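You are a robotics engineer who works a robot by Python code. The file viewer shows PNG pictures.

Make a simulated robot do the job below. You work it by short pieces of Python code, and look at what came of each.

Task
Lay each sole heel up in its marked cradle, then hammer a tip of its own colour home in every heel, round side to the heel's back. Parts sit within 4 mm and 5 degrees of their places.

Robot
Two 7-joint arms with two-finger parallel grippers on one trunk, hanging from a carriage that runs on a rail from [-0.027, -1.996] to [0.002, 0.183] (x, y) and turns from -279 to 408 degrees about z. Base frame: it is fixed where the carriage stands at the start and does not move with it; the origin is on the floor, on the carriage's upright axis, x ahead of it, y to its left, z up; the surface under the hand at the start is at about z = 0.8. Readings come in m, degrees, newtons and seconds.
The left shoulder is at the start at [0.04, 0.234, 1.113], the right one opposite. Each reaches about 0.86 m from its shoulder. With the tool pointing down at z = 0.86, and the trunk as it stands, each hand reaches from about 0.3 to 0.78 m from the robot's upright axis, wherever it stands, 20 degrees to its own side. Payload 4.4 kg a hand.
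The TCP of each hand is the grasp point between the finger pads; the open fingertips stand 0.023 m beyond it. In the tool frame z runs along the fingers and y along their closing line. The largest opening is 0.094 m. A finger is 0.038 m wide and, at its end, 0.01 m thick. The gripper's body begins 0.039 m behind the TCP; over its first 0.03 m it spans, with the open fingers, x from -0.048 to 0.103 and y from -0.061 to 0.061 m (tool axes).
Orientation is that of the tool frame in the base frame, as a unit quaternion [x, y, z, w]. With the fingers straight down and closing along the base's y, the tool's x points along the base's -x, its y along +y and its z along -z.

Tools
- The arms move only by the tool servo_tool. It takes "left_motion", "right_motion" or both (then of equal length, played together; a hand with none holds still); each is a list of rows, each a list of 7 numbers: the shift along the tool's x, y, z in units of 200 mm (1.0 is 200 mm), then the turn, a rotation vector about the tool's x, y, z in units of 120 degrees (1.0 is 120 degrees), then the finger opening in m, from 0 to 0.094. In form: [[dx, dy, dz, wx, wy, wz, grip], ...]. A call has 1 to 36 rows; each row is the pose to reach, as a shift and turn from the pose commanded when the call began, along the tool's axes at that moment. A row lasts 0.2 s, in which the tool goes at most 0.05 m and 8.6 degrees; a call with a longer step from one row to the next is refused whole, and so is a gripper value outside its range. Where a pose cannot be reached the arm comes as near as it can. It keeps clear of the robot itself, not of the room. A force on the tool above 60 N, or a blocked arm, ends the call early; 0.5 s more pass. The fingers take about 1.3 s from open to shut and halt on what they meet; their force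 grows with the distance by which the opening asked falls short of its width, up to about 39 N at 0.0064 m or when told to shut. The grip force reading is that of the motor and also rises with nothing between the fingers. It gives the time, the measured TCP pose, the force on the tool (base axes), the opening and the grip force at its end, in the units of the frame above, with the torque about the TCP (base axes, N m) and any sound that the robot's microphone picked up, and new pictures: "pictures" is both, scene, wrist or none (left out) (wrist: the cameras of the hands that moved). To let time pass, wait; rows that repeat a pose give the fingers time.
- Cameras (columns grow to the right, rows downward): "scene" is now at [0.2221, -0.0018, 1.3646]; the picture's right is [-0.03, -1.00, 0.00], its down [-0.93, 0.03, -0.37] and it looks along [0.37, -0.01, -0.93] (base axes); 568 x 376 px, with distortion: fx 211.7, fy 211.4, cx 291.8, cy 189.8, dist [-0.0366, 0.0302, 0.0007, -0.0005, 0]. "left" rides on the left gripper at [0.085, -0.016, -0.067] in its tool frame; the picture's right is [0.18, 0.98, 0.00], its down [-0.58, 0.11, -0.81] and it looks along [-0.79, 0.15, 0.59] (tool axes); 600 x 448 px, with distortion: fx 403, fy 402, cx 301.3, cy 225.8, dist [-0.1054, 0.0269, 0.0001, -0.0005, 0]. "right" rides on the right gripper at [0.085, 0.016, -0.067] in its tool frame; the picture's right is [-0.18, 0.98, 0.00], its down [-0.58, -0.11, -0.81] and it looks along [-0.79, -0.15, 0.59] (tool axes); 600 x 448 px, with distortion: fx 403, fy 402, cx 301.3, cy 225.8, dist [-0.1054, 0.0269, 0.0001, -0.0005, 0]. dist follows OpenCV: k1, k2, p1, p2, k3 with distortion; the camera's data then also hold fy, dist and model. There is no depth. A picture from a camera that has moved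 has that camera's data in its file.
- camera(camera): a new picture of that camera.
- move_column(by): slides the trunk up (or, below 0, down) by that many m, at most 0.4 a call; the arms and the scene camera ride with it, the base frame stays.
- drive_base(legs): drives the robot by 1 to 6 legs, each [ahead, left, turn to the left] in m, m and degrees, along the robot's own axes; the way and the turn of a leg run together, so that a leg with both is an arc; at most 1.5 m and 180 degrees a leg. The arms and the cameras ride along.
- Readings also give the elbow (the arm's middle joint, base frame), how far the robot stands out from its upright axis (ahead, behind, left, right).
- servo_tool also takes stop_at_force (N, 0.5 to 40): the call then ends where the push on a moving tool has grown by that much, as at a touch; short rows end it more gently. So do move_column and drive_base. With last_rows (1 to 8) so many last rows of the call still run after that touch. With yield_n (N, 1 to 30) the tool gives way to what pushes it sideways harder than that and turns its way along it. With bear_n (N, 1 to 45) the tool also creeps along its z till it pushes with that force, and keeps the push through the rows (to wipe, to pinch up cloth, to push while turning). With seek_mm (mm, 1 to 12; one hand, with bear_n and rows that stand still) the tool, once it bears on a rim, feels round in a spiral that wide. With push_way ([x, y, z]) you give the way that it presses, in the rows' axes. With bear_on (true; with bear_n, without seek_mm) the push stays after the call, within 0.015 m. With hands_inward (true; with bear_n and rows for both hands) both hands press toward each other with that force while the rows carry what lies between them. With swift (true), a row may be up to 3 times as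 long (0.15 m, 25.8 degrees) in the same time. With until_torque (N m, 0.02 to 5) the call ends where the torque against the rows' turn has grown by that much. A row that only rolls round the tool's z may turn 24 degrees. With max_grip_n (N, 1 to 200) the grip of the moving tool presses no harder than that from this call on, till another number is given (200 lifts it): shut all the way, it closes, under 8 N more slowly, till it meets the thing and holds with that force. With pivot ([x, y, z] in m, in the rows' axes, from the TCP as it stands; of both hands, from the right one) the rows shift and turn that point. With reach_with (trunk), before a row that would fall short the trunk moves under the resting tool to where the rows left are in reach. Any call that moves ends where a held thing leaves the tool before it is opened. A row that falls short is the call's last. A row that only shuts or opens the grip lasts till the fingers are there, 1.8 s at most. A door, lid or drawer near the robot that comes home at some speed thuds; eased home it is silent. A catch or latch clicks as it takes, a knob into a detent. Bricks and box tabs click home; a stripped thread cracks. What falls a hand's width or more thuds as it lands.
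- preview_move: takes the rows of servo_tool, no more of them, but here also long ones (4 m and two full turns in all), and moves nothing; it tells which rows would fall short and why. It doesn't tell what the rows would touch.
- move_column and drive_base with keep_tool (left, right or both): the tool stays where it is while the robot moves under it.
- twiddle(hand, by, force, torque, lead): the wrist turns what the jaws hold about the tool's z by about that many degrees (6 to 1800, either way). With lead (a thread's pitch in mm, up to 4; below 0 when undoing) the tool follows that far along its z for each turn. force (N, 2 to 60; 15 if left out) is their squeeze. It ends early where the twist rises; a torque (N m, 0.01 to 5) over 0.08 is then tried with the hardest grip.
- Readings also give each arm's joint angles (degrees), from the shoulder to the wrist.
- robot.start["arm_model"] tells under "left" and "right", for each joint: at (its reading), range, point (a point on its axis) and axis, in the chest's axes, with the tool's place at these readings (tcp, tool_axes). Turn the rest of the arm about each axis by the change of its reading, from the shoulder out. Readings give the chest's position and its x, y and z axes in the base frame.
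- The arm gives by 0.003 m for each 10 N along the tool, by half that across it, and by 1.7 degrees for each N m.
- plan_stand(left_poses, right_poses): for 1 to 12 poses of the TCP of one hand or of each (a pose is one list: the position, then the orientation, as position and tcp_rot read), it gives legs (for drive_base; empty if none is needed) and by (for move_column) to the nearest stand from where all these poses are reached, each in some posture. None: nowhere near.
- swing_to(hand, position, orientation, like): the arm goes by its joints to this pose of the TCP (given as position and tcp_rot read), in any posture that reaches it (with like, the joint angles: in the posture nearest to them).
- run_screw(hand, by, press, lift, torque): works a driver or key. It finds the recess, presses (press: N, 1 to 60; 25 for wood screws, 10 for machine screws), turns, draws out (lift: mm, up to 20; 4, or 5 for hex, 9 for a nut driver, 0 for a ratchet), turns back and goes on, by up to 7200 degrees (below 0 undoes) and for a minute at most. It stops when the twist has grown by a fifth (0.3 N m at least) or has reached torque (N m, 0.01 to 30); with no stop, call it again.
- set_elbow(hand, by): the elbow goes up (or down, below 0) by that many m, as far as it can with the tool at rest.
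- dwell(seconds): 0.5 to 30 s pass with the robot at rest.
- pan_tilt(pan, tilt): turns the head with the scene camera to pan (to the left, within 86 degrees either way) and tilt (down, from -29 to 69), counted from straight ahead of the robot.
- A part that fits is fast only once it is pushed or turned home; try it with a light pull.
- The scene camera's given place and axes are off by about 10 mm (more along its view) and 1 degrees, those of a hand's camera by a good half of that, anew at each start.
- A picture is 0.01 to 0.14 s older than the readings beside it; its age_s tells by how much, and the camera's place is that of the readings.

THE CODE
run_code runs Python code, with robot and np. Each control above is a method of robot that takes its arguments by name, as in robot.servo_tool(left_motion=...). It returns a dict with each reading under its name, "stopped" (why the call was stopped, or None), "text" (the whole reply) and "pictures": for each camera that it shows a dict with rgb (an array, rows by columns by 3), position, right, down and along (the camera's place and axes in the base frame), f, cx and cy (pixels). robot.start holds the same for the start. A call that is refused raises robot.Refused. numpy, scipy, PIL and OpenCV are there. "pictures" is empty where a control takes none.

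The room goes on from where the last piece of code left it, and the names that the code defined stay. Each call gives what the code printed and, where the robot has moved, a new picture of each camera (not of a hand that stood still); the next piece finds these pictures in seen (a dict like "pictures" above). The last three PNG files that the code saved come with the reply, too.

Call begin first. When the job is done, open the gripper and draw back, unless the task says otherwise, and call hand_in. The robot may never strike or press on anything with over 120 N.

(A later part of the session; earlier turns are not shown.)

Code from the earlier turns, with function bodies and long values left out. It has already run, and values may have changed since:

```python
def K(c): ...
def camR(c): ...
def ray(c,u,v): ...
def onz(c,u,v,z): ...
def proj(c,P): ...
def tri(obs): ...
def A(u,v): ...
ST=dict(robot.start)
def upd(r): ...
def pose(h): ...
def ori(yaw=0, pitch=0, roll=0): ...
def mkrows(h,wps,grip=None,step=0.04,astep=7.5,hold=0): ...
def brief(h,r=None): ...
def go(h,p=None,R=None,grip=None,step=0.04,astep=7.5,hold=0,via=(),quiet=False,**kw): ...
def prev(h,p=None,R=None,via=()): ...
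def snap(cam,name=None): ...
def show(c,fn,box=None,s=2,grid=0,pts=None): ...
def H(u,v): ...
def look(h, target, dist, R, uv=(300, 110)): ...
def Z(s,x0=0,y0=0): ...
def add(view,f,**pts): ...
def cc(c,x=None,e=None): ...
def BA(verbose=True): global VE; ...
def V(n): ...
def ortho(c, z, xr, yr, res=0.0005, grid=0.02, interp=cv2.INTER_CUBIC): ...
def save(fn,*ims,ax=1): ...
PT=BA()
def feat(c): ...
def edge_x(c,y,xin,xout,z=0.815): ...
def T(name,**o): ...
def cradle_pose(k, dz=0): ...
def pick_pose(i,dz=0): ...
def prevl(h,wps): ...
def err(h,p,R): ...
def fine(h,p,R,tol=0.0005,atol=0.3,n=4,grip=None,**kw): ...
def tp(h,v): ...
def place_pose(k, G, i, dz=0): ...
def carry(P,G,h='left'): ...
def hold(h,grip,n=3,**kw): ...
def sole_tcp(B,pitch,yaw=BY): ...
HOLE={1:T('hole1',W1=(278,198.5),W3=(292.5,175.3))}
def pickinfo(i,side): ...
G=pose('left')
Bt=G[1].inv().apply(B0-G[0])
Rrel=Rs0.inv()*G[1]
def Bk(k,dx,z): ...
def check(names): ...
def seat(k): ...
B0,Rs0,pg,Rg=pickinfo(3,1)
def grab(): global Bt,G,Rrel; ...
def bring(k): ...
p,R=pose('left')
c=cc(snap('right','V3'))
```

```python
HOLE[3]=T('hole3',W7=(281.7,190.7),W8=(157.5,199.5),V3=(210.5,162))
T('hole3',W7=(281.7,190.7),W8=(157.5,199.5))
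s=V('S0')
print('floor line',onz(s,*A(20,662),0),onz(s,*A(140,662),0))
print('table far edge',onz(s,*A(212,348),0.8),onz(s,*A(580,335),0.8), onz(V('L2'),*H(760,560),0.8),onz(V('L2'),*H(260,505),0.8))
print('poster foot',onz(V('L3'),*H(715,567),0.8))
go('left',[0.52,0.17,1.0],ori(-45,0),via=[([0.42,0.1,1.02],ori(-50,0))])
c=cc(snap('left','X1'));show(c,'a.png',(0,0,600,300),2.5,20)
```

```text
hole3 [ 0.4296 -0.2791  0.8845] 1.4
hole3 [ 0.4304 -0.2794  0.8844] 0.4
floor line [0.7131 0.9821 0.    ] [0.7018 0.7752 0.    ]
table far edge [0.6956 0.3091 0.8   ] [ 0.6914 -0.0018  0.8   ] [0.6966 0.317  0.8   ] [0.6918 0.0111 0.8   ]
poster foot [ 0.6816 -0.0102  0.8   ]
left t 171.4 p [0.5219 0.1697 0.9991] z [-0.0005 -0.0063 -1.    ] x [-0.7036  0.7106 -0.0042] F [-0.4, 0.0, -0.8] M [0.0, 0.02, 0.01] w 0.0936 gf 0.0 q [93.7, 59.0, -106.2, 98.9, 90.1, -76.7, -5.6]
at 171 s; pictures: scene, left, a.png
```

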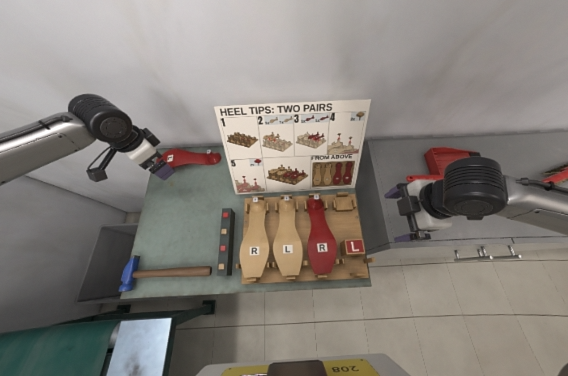

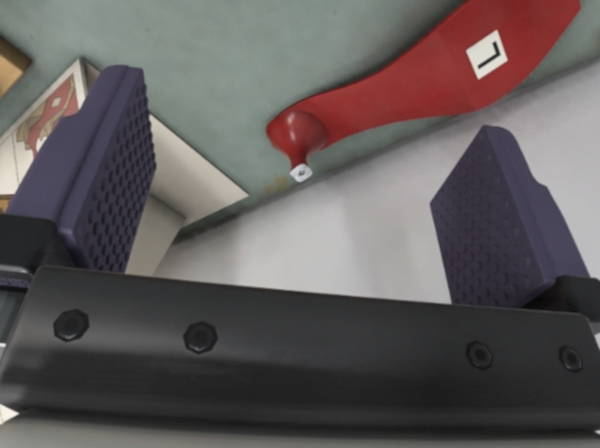

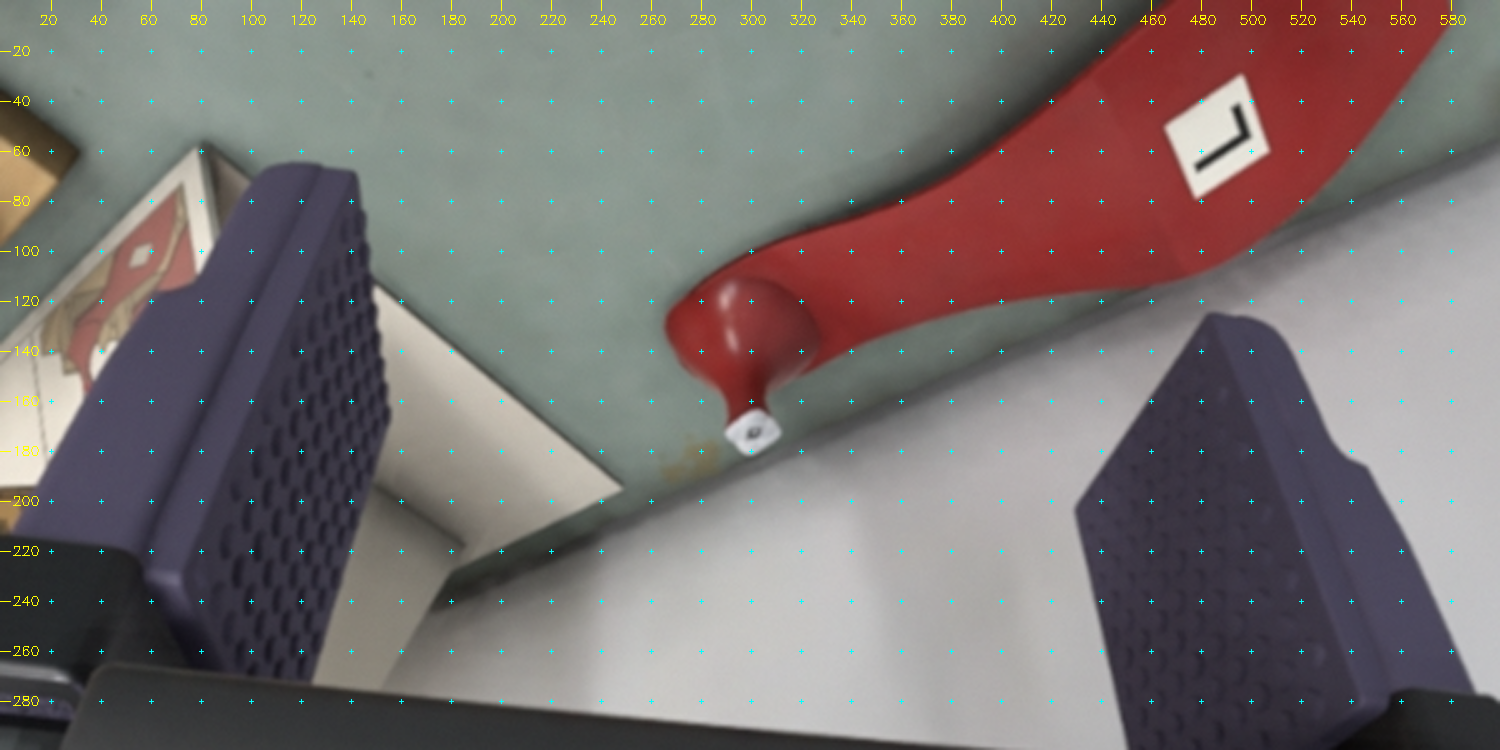

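```python
B0,Rs0,pg,Rg=pickinfo(1,-1);print(B0,pg)
go('left',pg+[-0.03,0,0.07],Rg,grip=0.068,step=0.025,hold=1); print(ST['stands out'],ST['robot x, y, heading'])
ex=ST['stands out'][0]+ST['robot x, y, heading'][0]-pose('left')[0][0]; print('extent',ex)
if ex+pg[0]<0.695:
    go('left',pg+[0,0,0.06],Rg,step=0.005,hold=1,stop_at_force=4); print(ST['stands out'])
c=cc(snap('left','P1'));show(c,'a.png',(100,0,600,300),3,20,pts=proj(c,[PT['heel1']]))
print(proj(c,[PT['heel1']]))
```

```text
[0.6384 0.0541 0.7998] [0.6376 0.1431 0.824 ]
left t 173.4 p [0.607  0.144  0.8953] z [-0.0042  0.0099 -0.9999] x [0.0085 0.9999 0.0099] F [-0.2, 0.4, 0.5] M [-0.03, -0.05, 0.0] w 0.068 gf 0.2 q [82.2, 41.9, -106.2, 72.2, 90.6, -68.3, -59.2]  
[0.663, 0.094, 0.539, 0.651] [-0.0034, -0.189, -0.1]
extent 0.05260000000000009
left t 175.2 p [0.6375 0.1438 0.883 ] z [ 0.0056 -0.0028 -1.    ] x [ 0.0057  1.     -0.0028] F [-0.2, 1.1, 0.1] M [-0.01, 0.0, -0.02] w 0.068 gf 0.1 q [79.8, 37.0, -104.3, 61.6, 92.4, -67.8, -65.1]  
[0.69, 0.094, 0.509, 0.651]
[[285.8626 228.7896]]
at 175 s; pictures: scene, left, a.png
```

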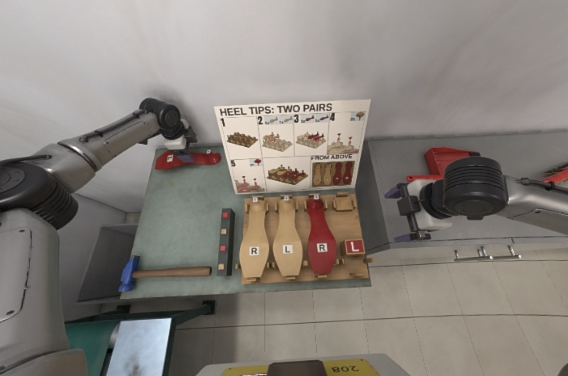

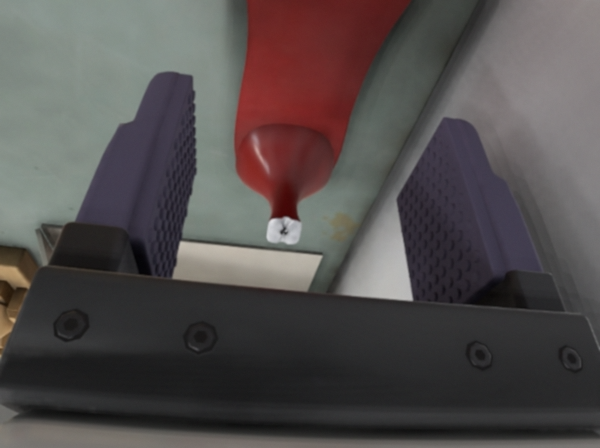

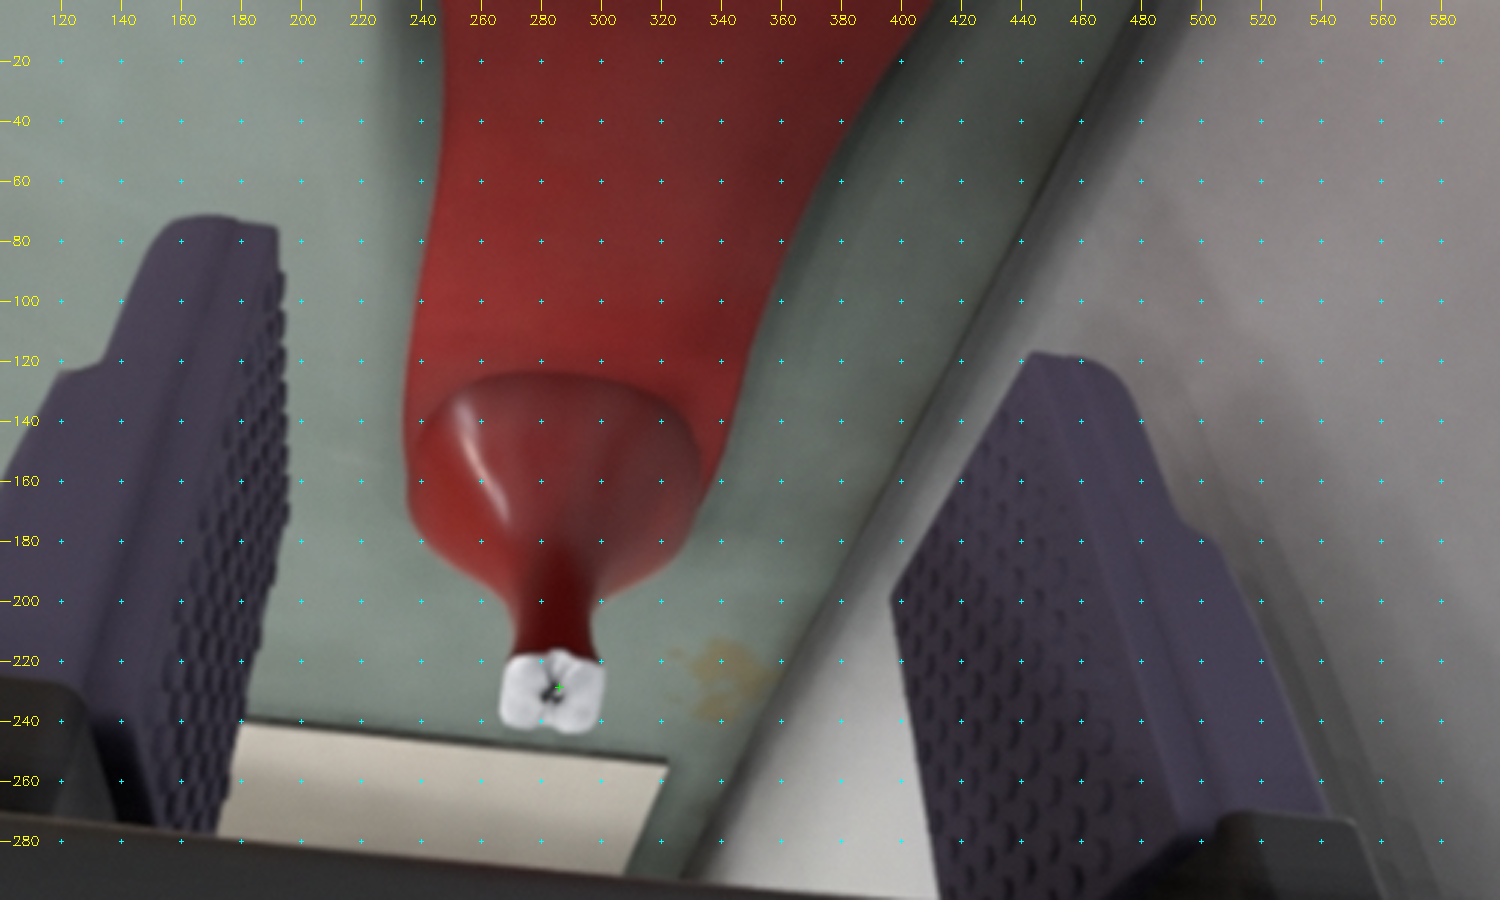

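```python
grab()
p,R=G
go('left',p+[-0.06,0,0.08],R,step=0.02)
go('right',[0.325,-0.545,1.03],ori(90,12))
G=(p+[-0.06,0,0],R)
bring(4)
check(['l1a','l1b','l1c','l1d','toe1a','toe1b','heel1'])
```

```text
left t 176.5 p [0.6365 0.1439 0.8363] z [ 0.0014 -0.0014 -1.    ] x [ 0.0141  0.9999 -0.0014] F [0.1, -0.3, 1.0] M [-0.01, 0.0, 0.01] w 0.068 gf 0.1 q [75.4, 33.9, -105.1, 55.2, 93.2, -64.0, -68.4]  
fine 1 [ 0.2 -1.  -0.8] [-0.   -0.32 -0.27]
left t 179.5 p [0.636  0.1416 0.824 ] z [ 0.  0. -1.] x [0.0057 1.     0.    ] F [0.5, 0.4, 0.9] M [0.01, 0.05, -0.03] w 0.068 gf 0.0 q [73.9, 33.0, -104.7, 53.5, 92.9, -63.1, -68.5]  
left t 181.7 p [0.6364 0.1413 0.8225] z [ 0.  0. -1.] x [0.0141 0.9999 0.    ] F [0.4, 0.2, -0.3] M [-0.02, -0.02, 0.01] w 0.0496 gf 26.6 q [73.9, 32.8, -104.6, 53.2, 92.9, -63.2, -69.0]  
[-0.0871  0.0033  0.0227] [180.      0.    177.579]
left t 182.9 p [0.6379 0.1403 0.8527] z [ 0.  0. -1.] x [0.0141 0.9999 0.    ] F [0.1, 0.2, -1.4] M [-0.04, 0.0, -0.03] w 0.0496 gf 26.7 q [76.5, 34.9, -104.0, 57.5, 92.2, -65.7, -67.0]  
left t 184.3 p [0.5756 0.1418 0.9035] z [ 0.  0. -1.] x [0.0141 0.9999 0.    ] F [-0.7, 0.4, -1.3] M [-0.01, 0.02, 0.0] w 0.0496 gf 27.0 q [84.4, 46.9, -107.7, 82.4, 89.0, -67.9, -54.2]  
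right t 185.3 p [ 0.3242 -0.5436  1.033 ] z [ 0.0028  0.211  -0.9775] x [ 0.0003 -0.9775 -0.211 ] F [0.2, -1.1, 0.5] M [0.02, 0.02, 0.01] w 0.0939 gf 0.1 q [67.3, 87.4, -73.7, 135.3, 92.9, -77.2, -43.2]  
left t 187.5 p [0.3994 0.1145 0.9899] z [ 0.  0. -1.] x [0.0113 0.9999 0.    ] F [0.0, 0.8, -0.6] M [-0.03, -0.02, 0.02] w 0.0496 gf 26.8 q [93.0, 66.7, -107.2, 126.1, 82.3, -77.7, -30.5]  
left t 191.3 p [ 0.3671 -0.3692  0.9951] z [-0.2696  0.0019 -0.963 ] x [-0.9613  0.0583  0.2693] F [0.1, 0.5, 0.0] M [0.01, -0.02, 0.01] w 0.0496 gf 26.5 q [86.3, -8.7, -98.2, 84.6, 102.8, -81.4, 88.4]  
left t 193.0 p [ 0.3702 -0.3688  0.8967] z [-0.2615  0.0074 -0.9652] x [-0.9636  0.0555  0.2615] F [-0.1, 0.5, -1.3] M [0.0, -0.02, 0.03] w 0.0496 gf 26.1 q [78.1, -10.7, -105.3, 77.9, 96.6, -75.6, 84.3]  
fine 1 [ 0.5  1.2 -0.5] [ 0.15 -0.26  0.15]
at 194 s; pictures: scene, right, left, b.png, a.png
```

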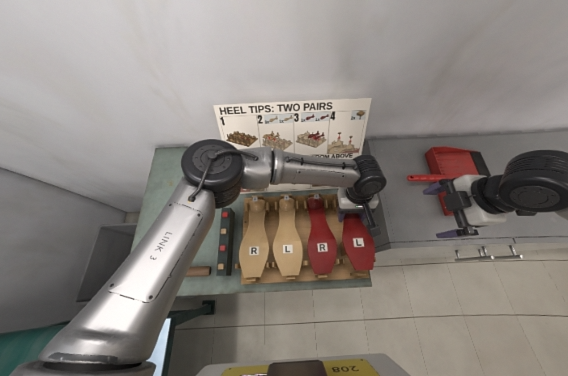

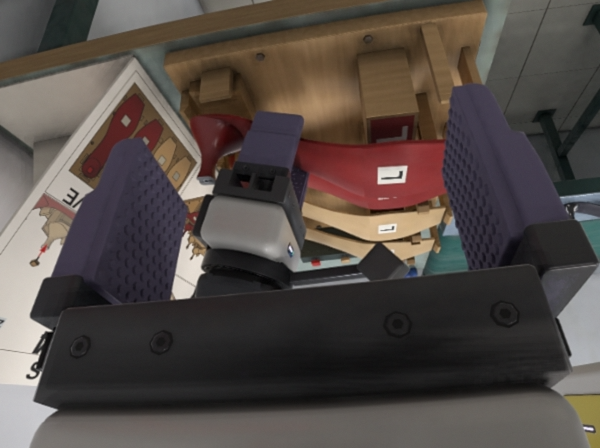

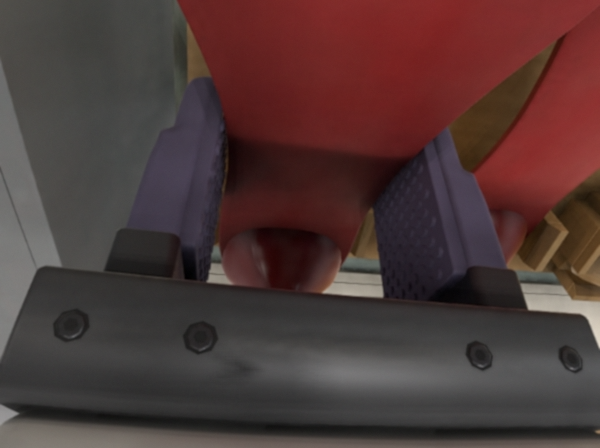

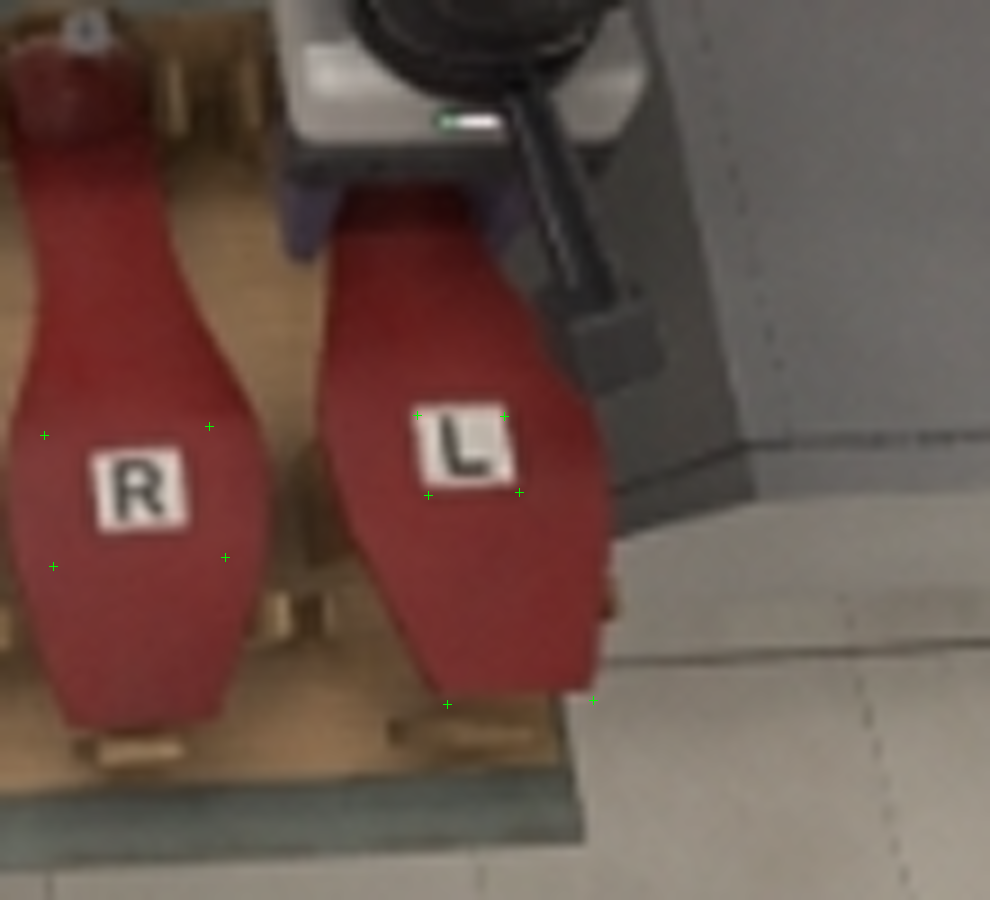

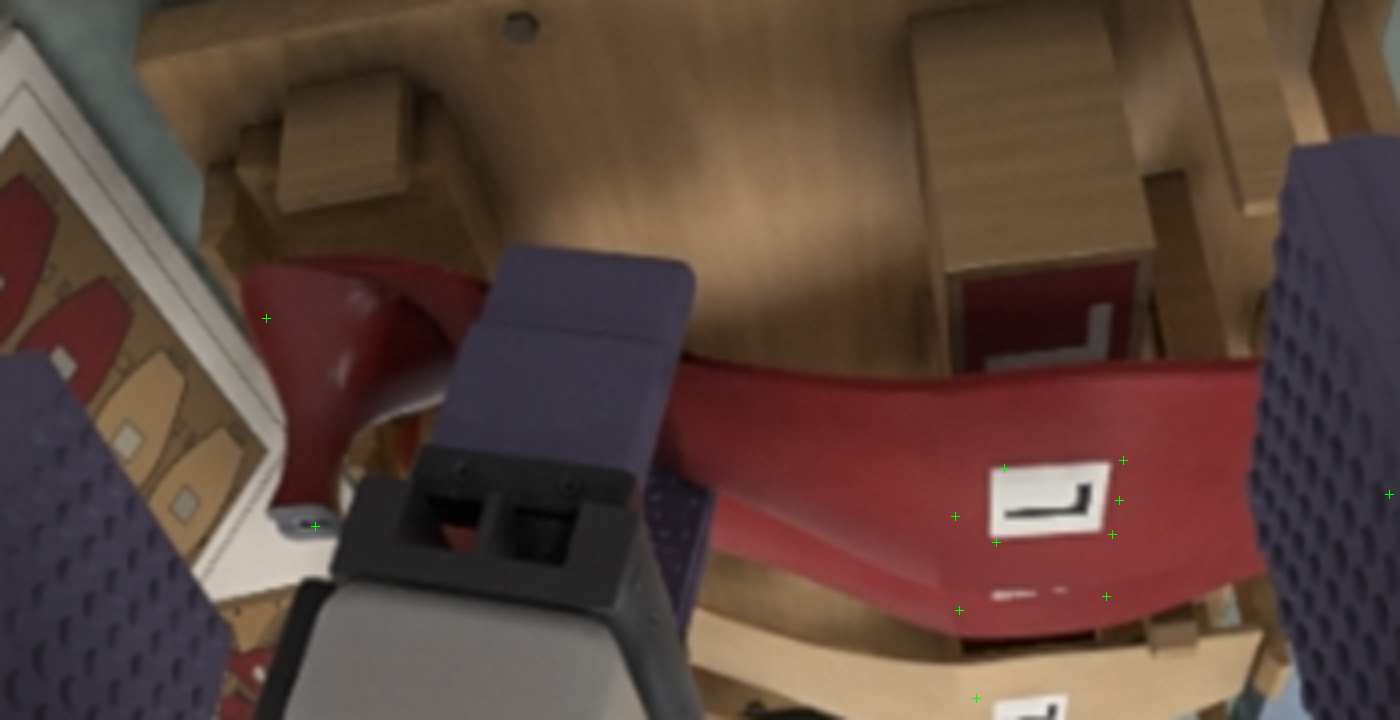

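```python
Bt[0]-=0.0018
seat(4)
check(['l1a','l1b','l1c','l1d','toe1a','toe1b','heel1'])
```

```text
left t 196.5 p [ 0.3664 -0.3705  0.8813] z [-0.2655  0.005  -0.9641] x [-0.9628  0.0518  0.2653] F [-0.1, 0.8, -0.6] M [-0.04, 0.03, 0.02] w 0.0496 gf 26.8 q [76.5, -11.1, -106.0, 77.0, 95.6, -74.8, 84.3]  
B [-0.0018  0.0014  0.0078]
left t 198.4 p [ 0.3682 -0.3719  0.8747] z [-0.2655  0.005  -0.9641] x [-0.9628  0.0518  0.2653] F [1.6, -0.3, -0.6] M [-0.02, 0.02, -0.03] w 0.0496 gf 26.4 q [75.7, -11.5, -106.3, 75.8, 95.2, -74.5, 83.7]  
B [-0.      0.      0.0012]
left t 200.8 p [ 0.3656 -0.3705  0.8708] z [-0.2128  0.002  -0.9771] x [-0.9755  0.0561  0.2125] F [0.1, 0.1, -0.1] M [0.04, 0.07, 0.04] w 0.0496 gf 26.5 q [76.1, -11.4, -107.5, 77.7, 92.3, -73.0, 85.9] STOP stopped in row 9 (left hand): the force on the tool changed by as much as was asked; the commanded pose now lies on the row's line, as far along as the tool got
B [-0.0003  0.001   0.0017]
at 201 s; pictures: scene, left, b.png, a.png
```

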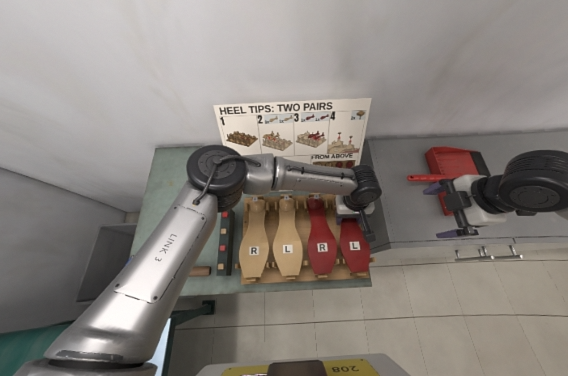

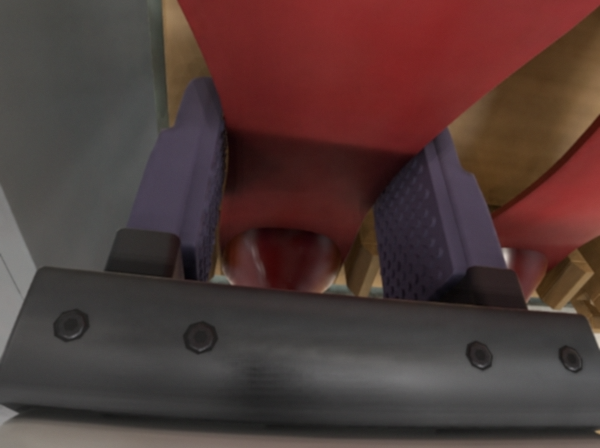

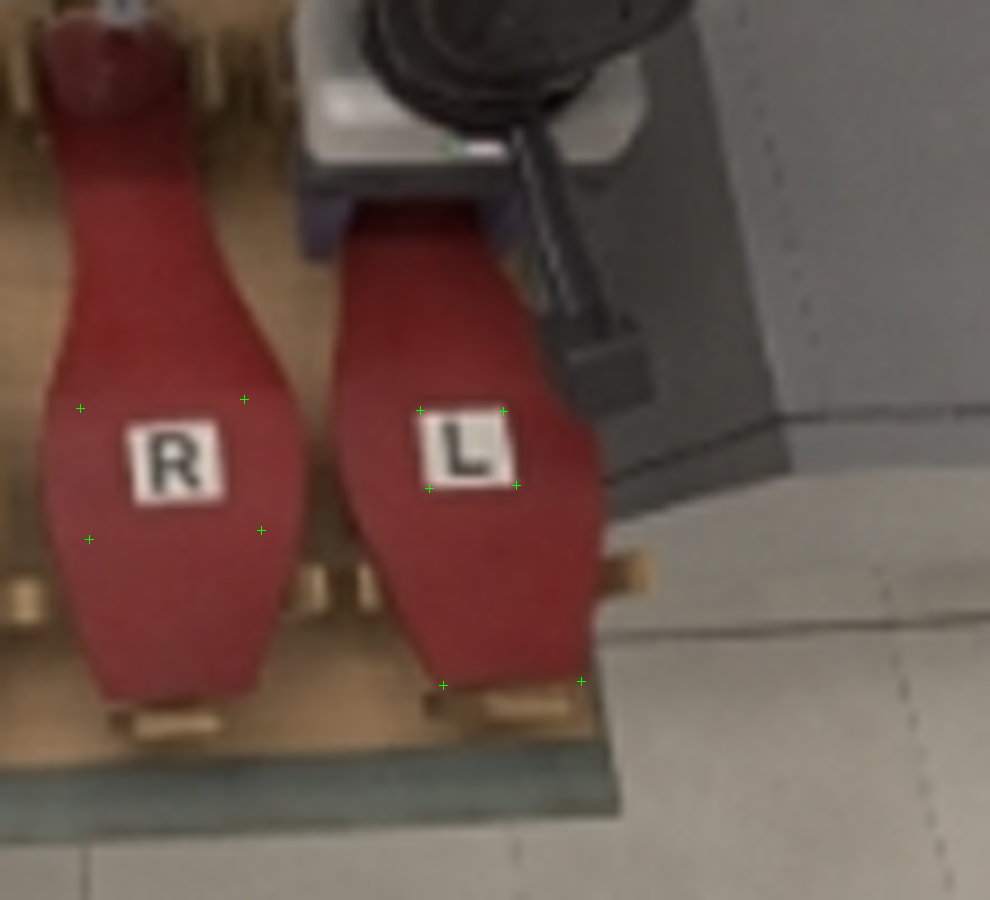

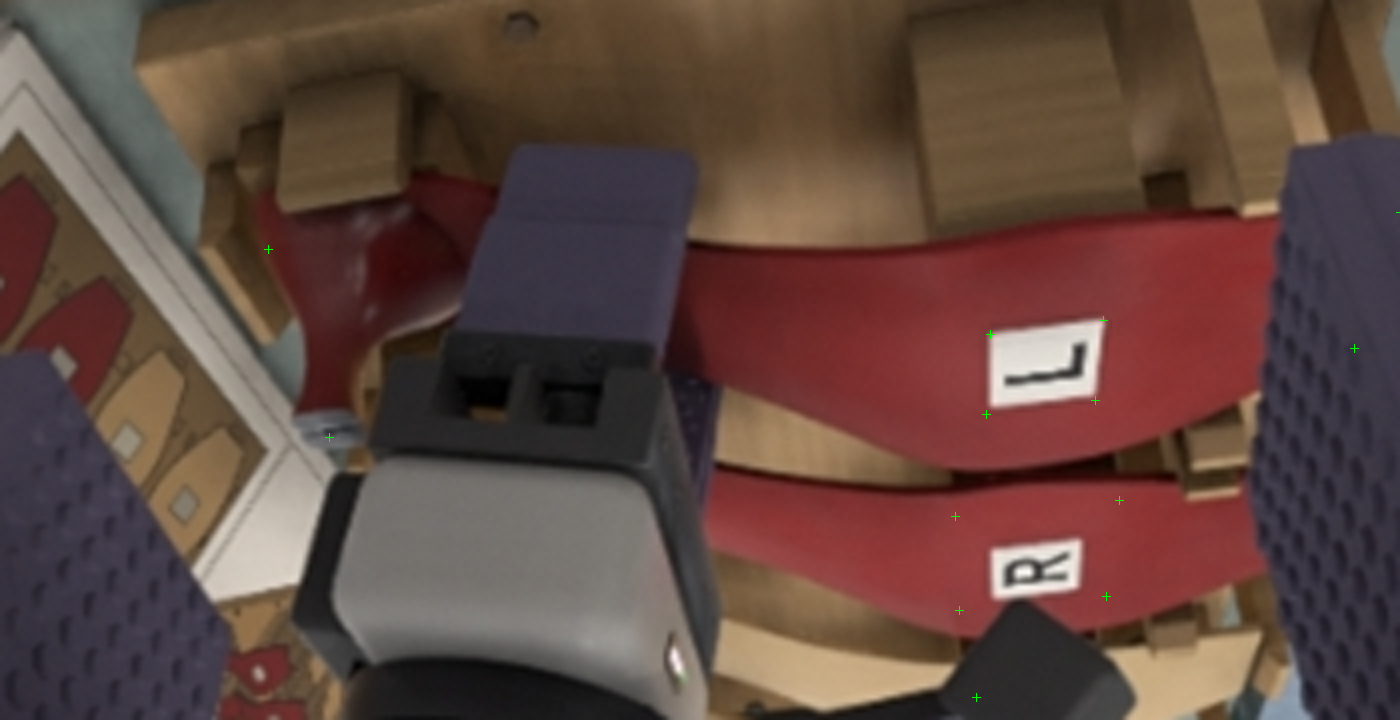

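```python
hold('left',0.068,4)
p,R=pose('left')
go('left',p+R.apply([0,0,-0.085]),R,step=0.02,hold=1)
c=cc(snap('left','W9'));show(c,'b.png',(180,40,400,260),4,20)
go('left',[0.39,-0.21,1.0],ori(-60,0),grip=0.094,via=[([0.39,-0.33,1.0],ori(0,-10))])
c=cc(snap('left','W10'));show(c,'c.png',(0,0,600,300),2.5,20)
go('left',[0.36,0.0,1.03],ori(-60,0))
go('right',[0.41,-0.51,0.92],ori(90,30),via=[([0.40,-0.53,0.97],ori(90,25))])
c=cc(snap('right','V4'));show(c,'a.png',(130,0,480,260),4,20)
```

```text
left t 202.2 p [ 0.3655 -0.3705  0.8708] z [-0.2128  0.002  -0.9771] x [-0.9755  0.0561  0.2125] F [0.2, -0.5, 0.0] M [0.0, -0.03, -0.01] w 0.0686 gf 0.1 q [76.1, -11.4, -107.5, 77.7, 92.2, -73.0, 85.9]  
left t 203.5 p [ 0.3841 -0.3711  0.9548] z [-0.2128  0.002  -0.9771] x [-0.9755  0.0561  0.2125] F [-0.2, -0.2, -0.4] M [-0.01, -0.01, 0.01] w 0.0686 gf 0.0 q [84.1, -9.9, -101.2, 80.9, 98.4, -79.0, 86.3]  
left t 206.2 p [ 0.3879 -0.2087  0.997 ] z [ 0.001   0.0017 -1.    ] x [-0.5    0.866  0.001] F [0.3, 0.4, 0.2] M [0.01, -0.02, 0.01] w 0.0939 gf 0.1 q [91.6, 15.0, -102.6, 113.6, 86.3, -78.4, 39.0]  
left t 207.8 p [0.3603 0.0002 1.0282] z [-0.0013 -0.0062 -1.    ] x [-0.5     0.866  -0.0047] F [0.7, -1.0, -0.1] M [0.01, -0.01, 0.01] w 0.0939 gf 0.1 q [96.5, 51.3, -105.2, 135.4, 85.7, -79.7, 24.0]  
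right t 209.2 p [ 0.4082 -0.5101  0.9162] z [ 0.      0.5023 -0.8647] x [ 0.     -0.8647 -0.5023] F [0.2, -0.2, 0.0] M [-0.01, 0.0, 0.04] w 0.0939 gf 0.0 q [51.8, 72.3, -73.7, 112.5, 98.2, -58.0, -60.1]
at 209 s; pictures: scene, right, left, b.png, c.png, a.png
```

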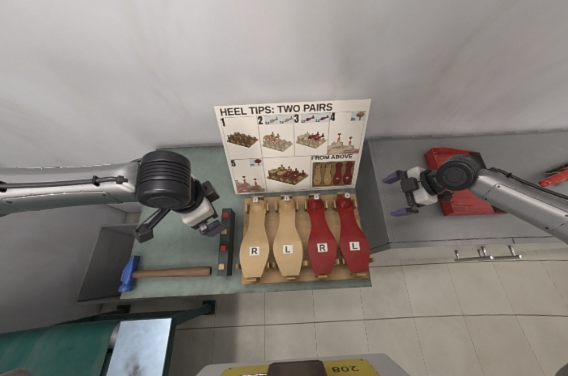

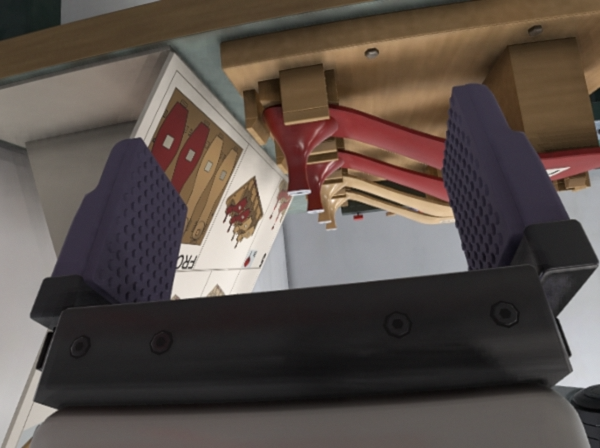

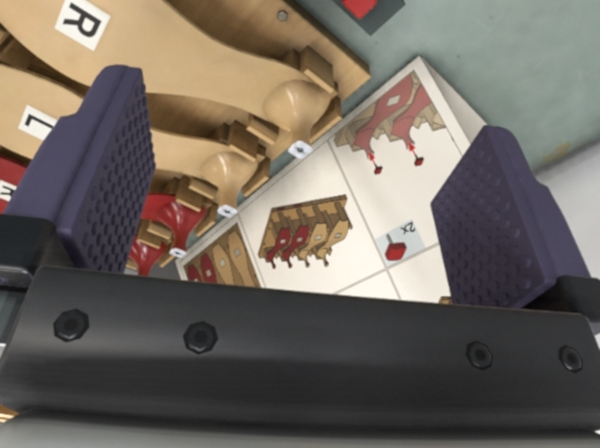

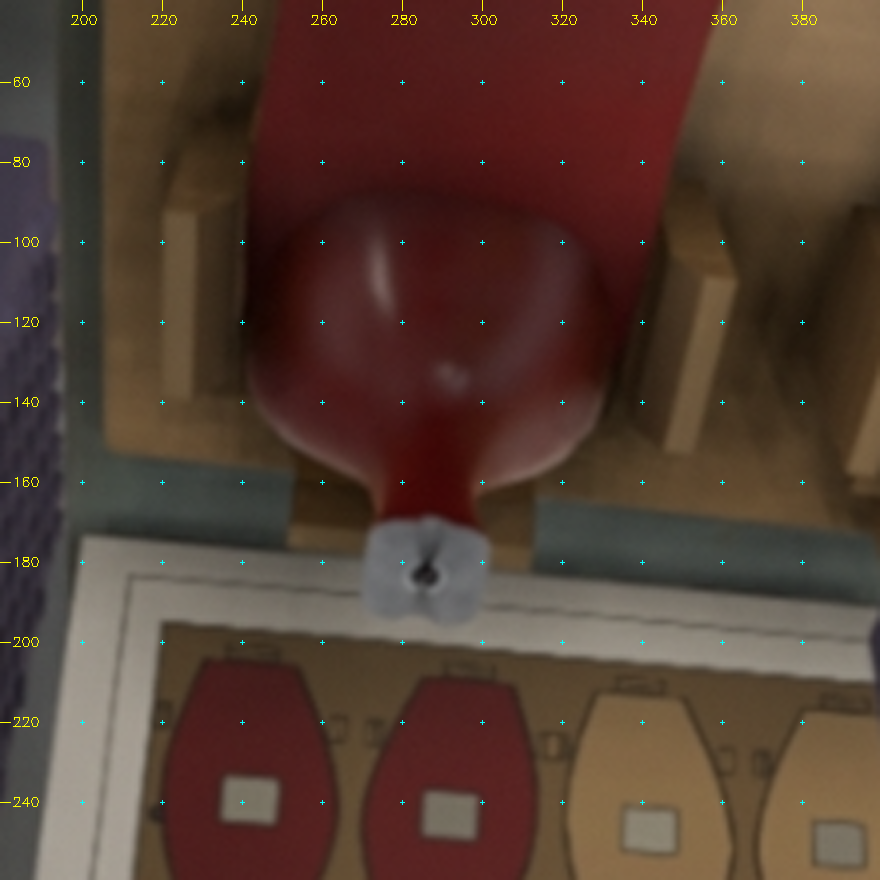

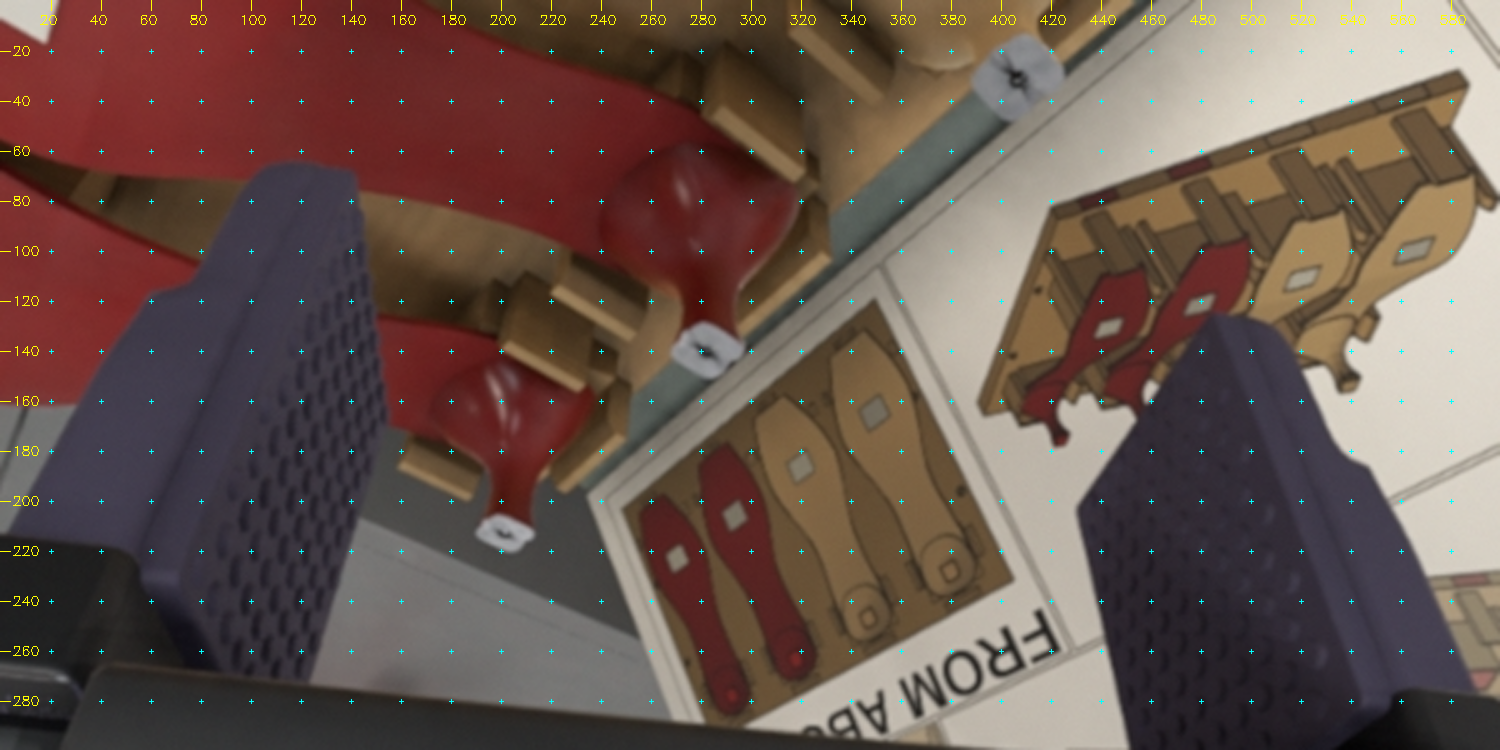

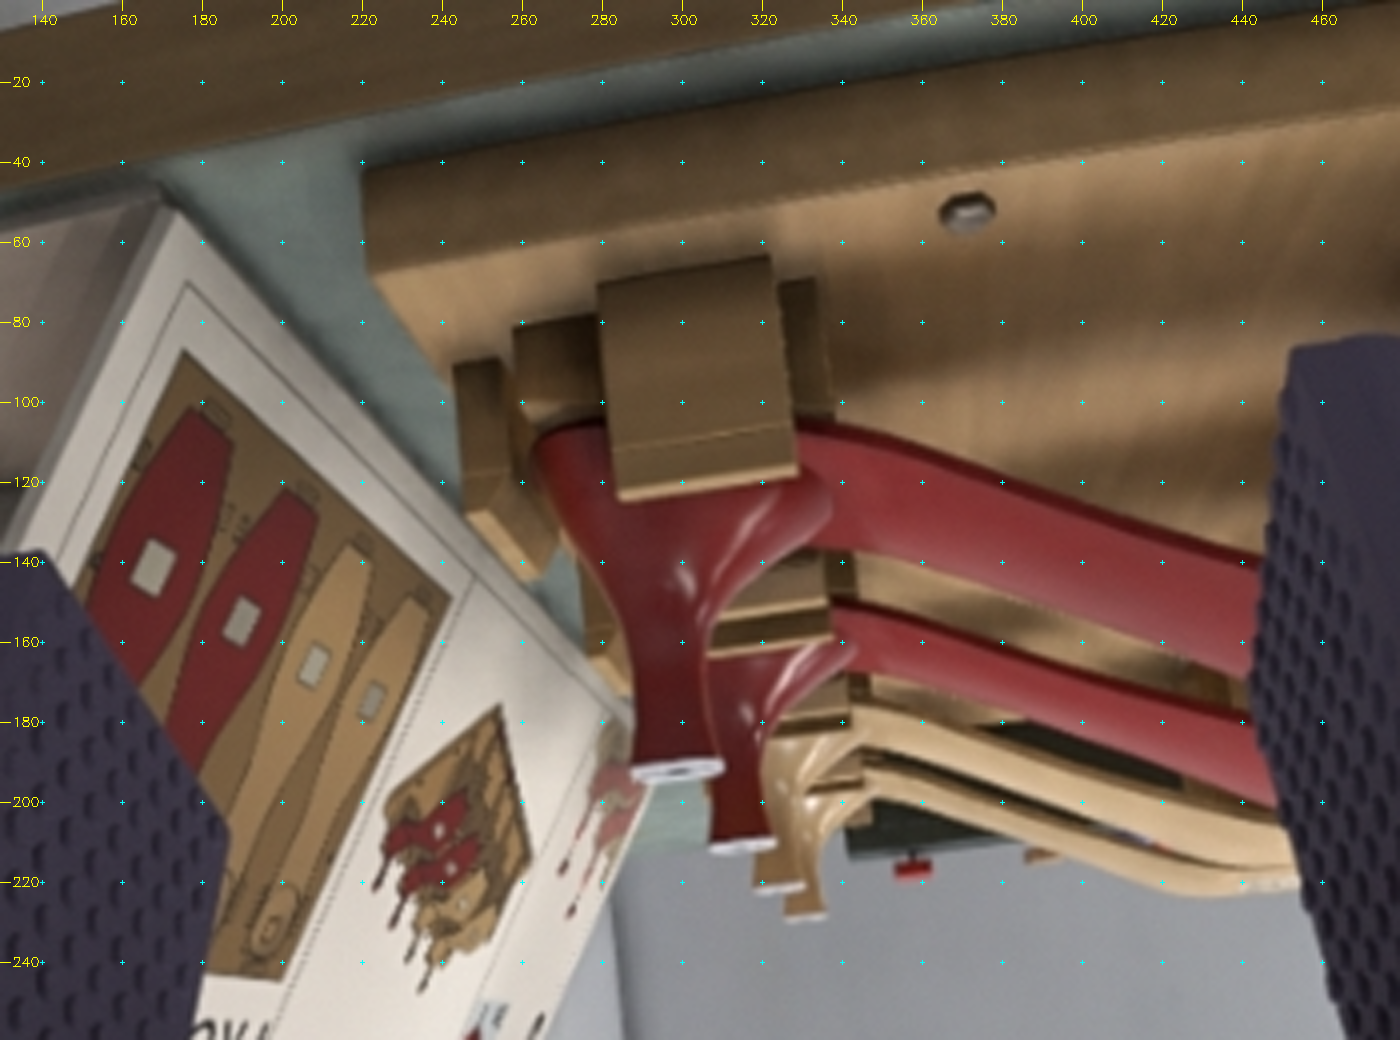

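```python
HOLE[4]=T('hole4',W9=(285.7,183.3),W10=(201.5,212.7),V4=(299,192))
go('left',[0.36,0.06,0.87],ori(-90,35),via=[([0.36,0.10,0.97],ori(-90,15))],step=0.03)
c=cc(snap('left','T3'));show(c,'a.png',(140,100,460,260),5,20)
go('left',[0.355,0.03,0.925],ori(-90,0),via=[([0.36,0.07,0.90],ori(-90,25))],step=0.03)
c=cc(snap('left','T4'));show(c,'b.png',(140,0,460,280),4,20)
```

```text
hole4 [ 0.4292 -0.3739  0.8845] 0.3
left t 211.5 p [0.3585 0.0585 0.8725] z [ 0.0023 -0.5721 -0.8202] x [ 0.0022  0.8202 -0.5721] F [0.0, -0.4, 0.2] M [-0.01, -0.01, 0.0] w 0.0939 gf 0.1 q [73.4, 68.3, -111.7, 120.3, 93.4, -34.8, -50.6]  
left t 213.1 p [0.3564 0.0309 0.9266] z [-0.      0.0028 -1.    ] x [-0.0028  1.      0.0028] F [-0.3, 0.4, 0.5] M [-0.02, 0.0, 0.02] w 0.0939 gf 0.0 q [86.7, 53.8, -113.8, 131.6, 70.2, -72.0, -8.4]
at 213 s; pictures: scene, left, a.png, b.png
```

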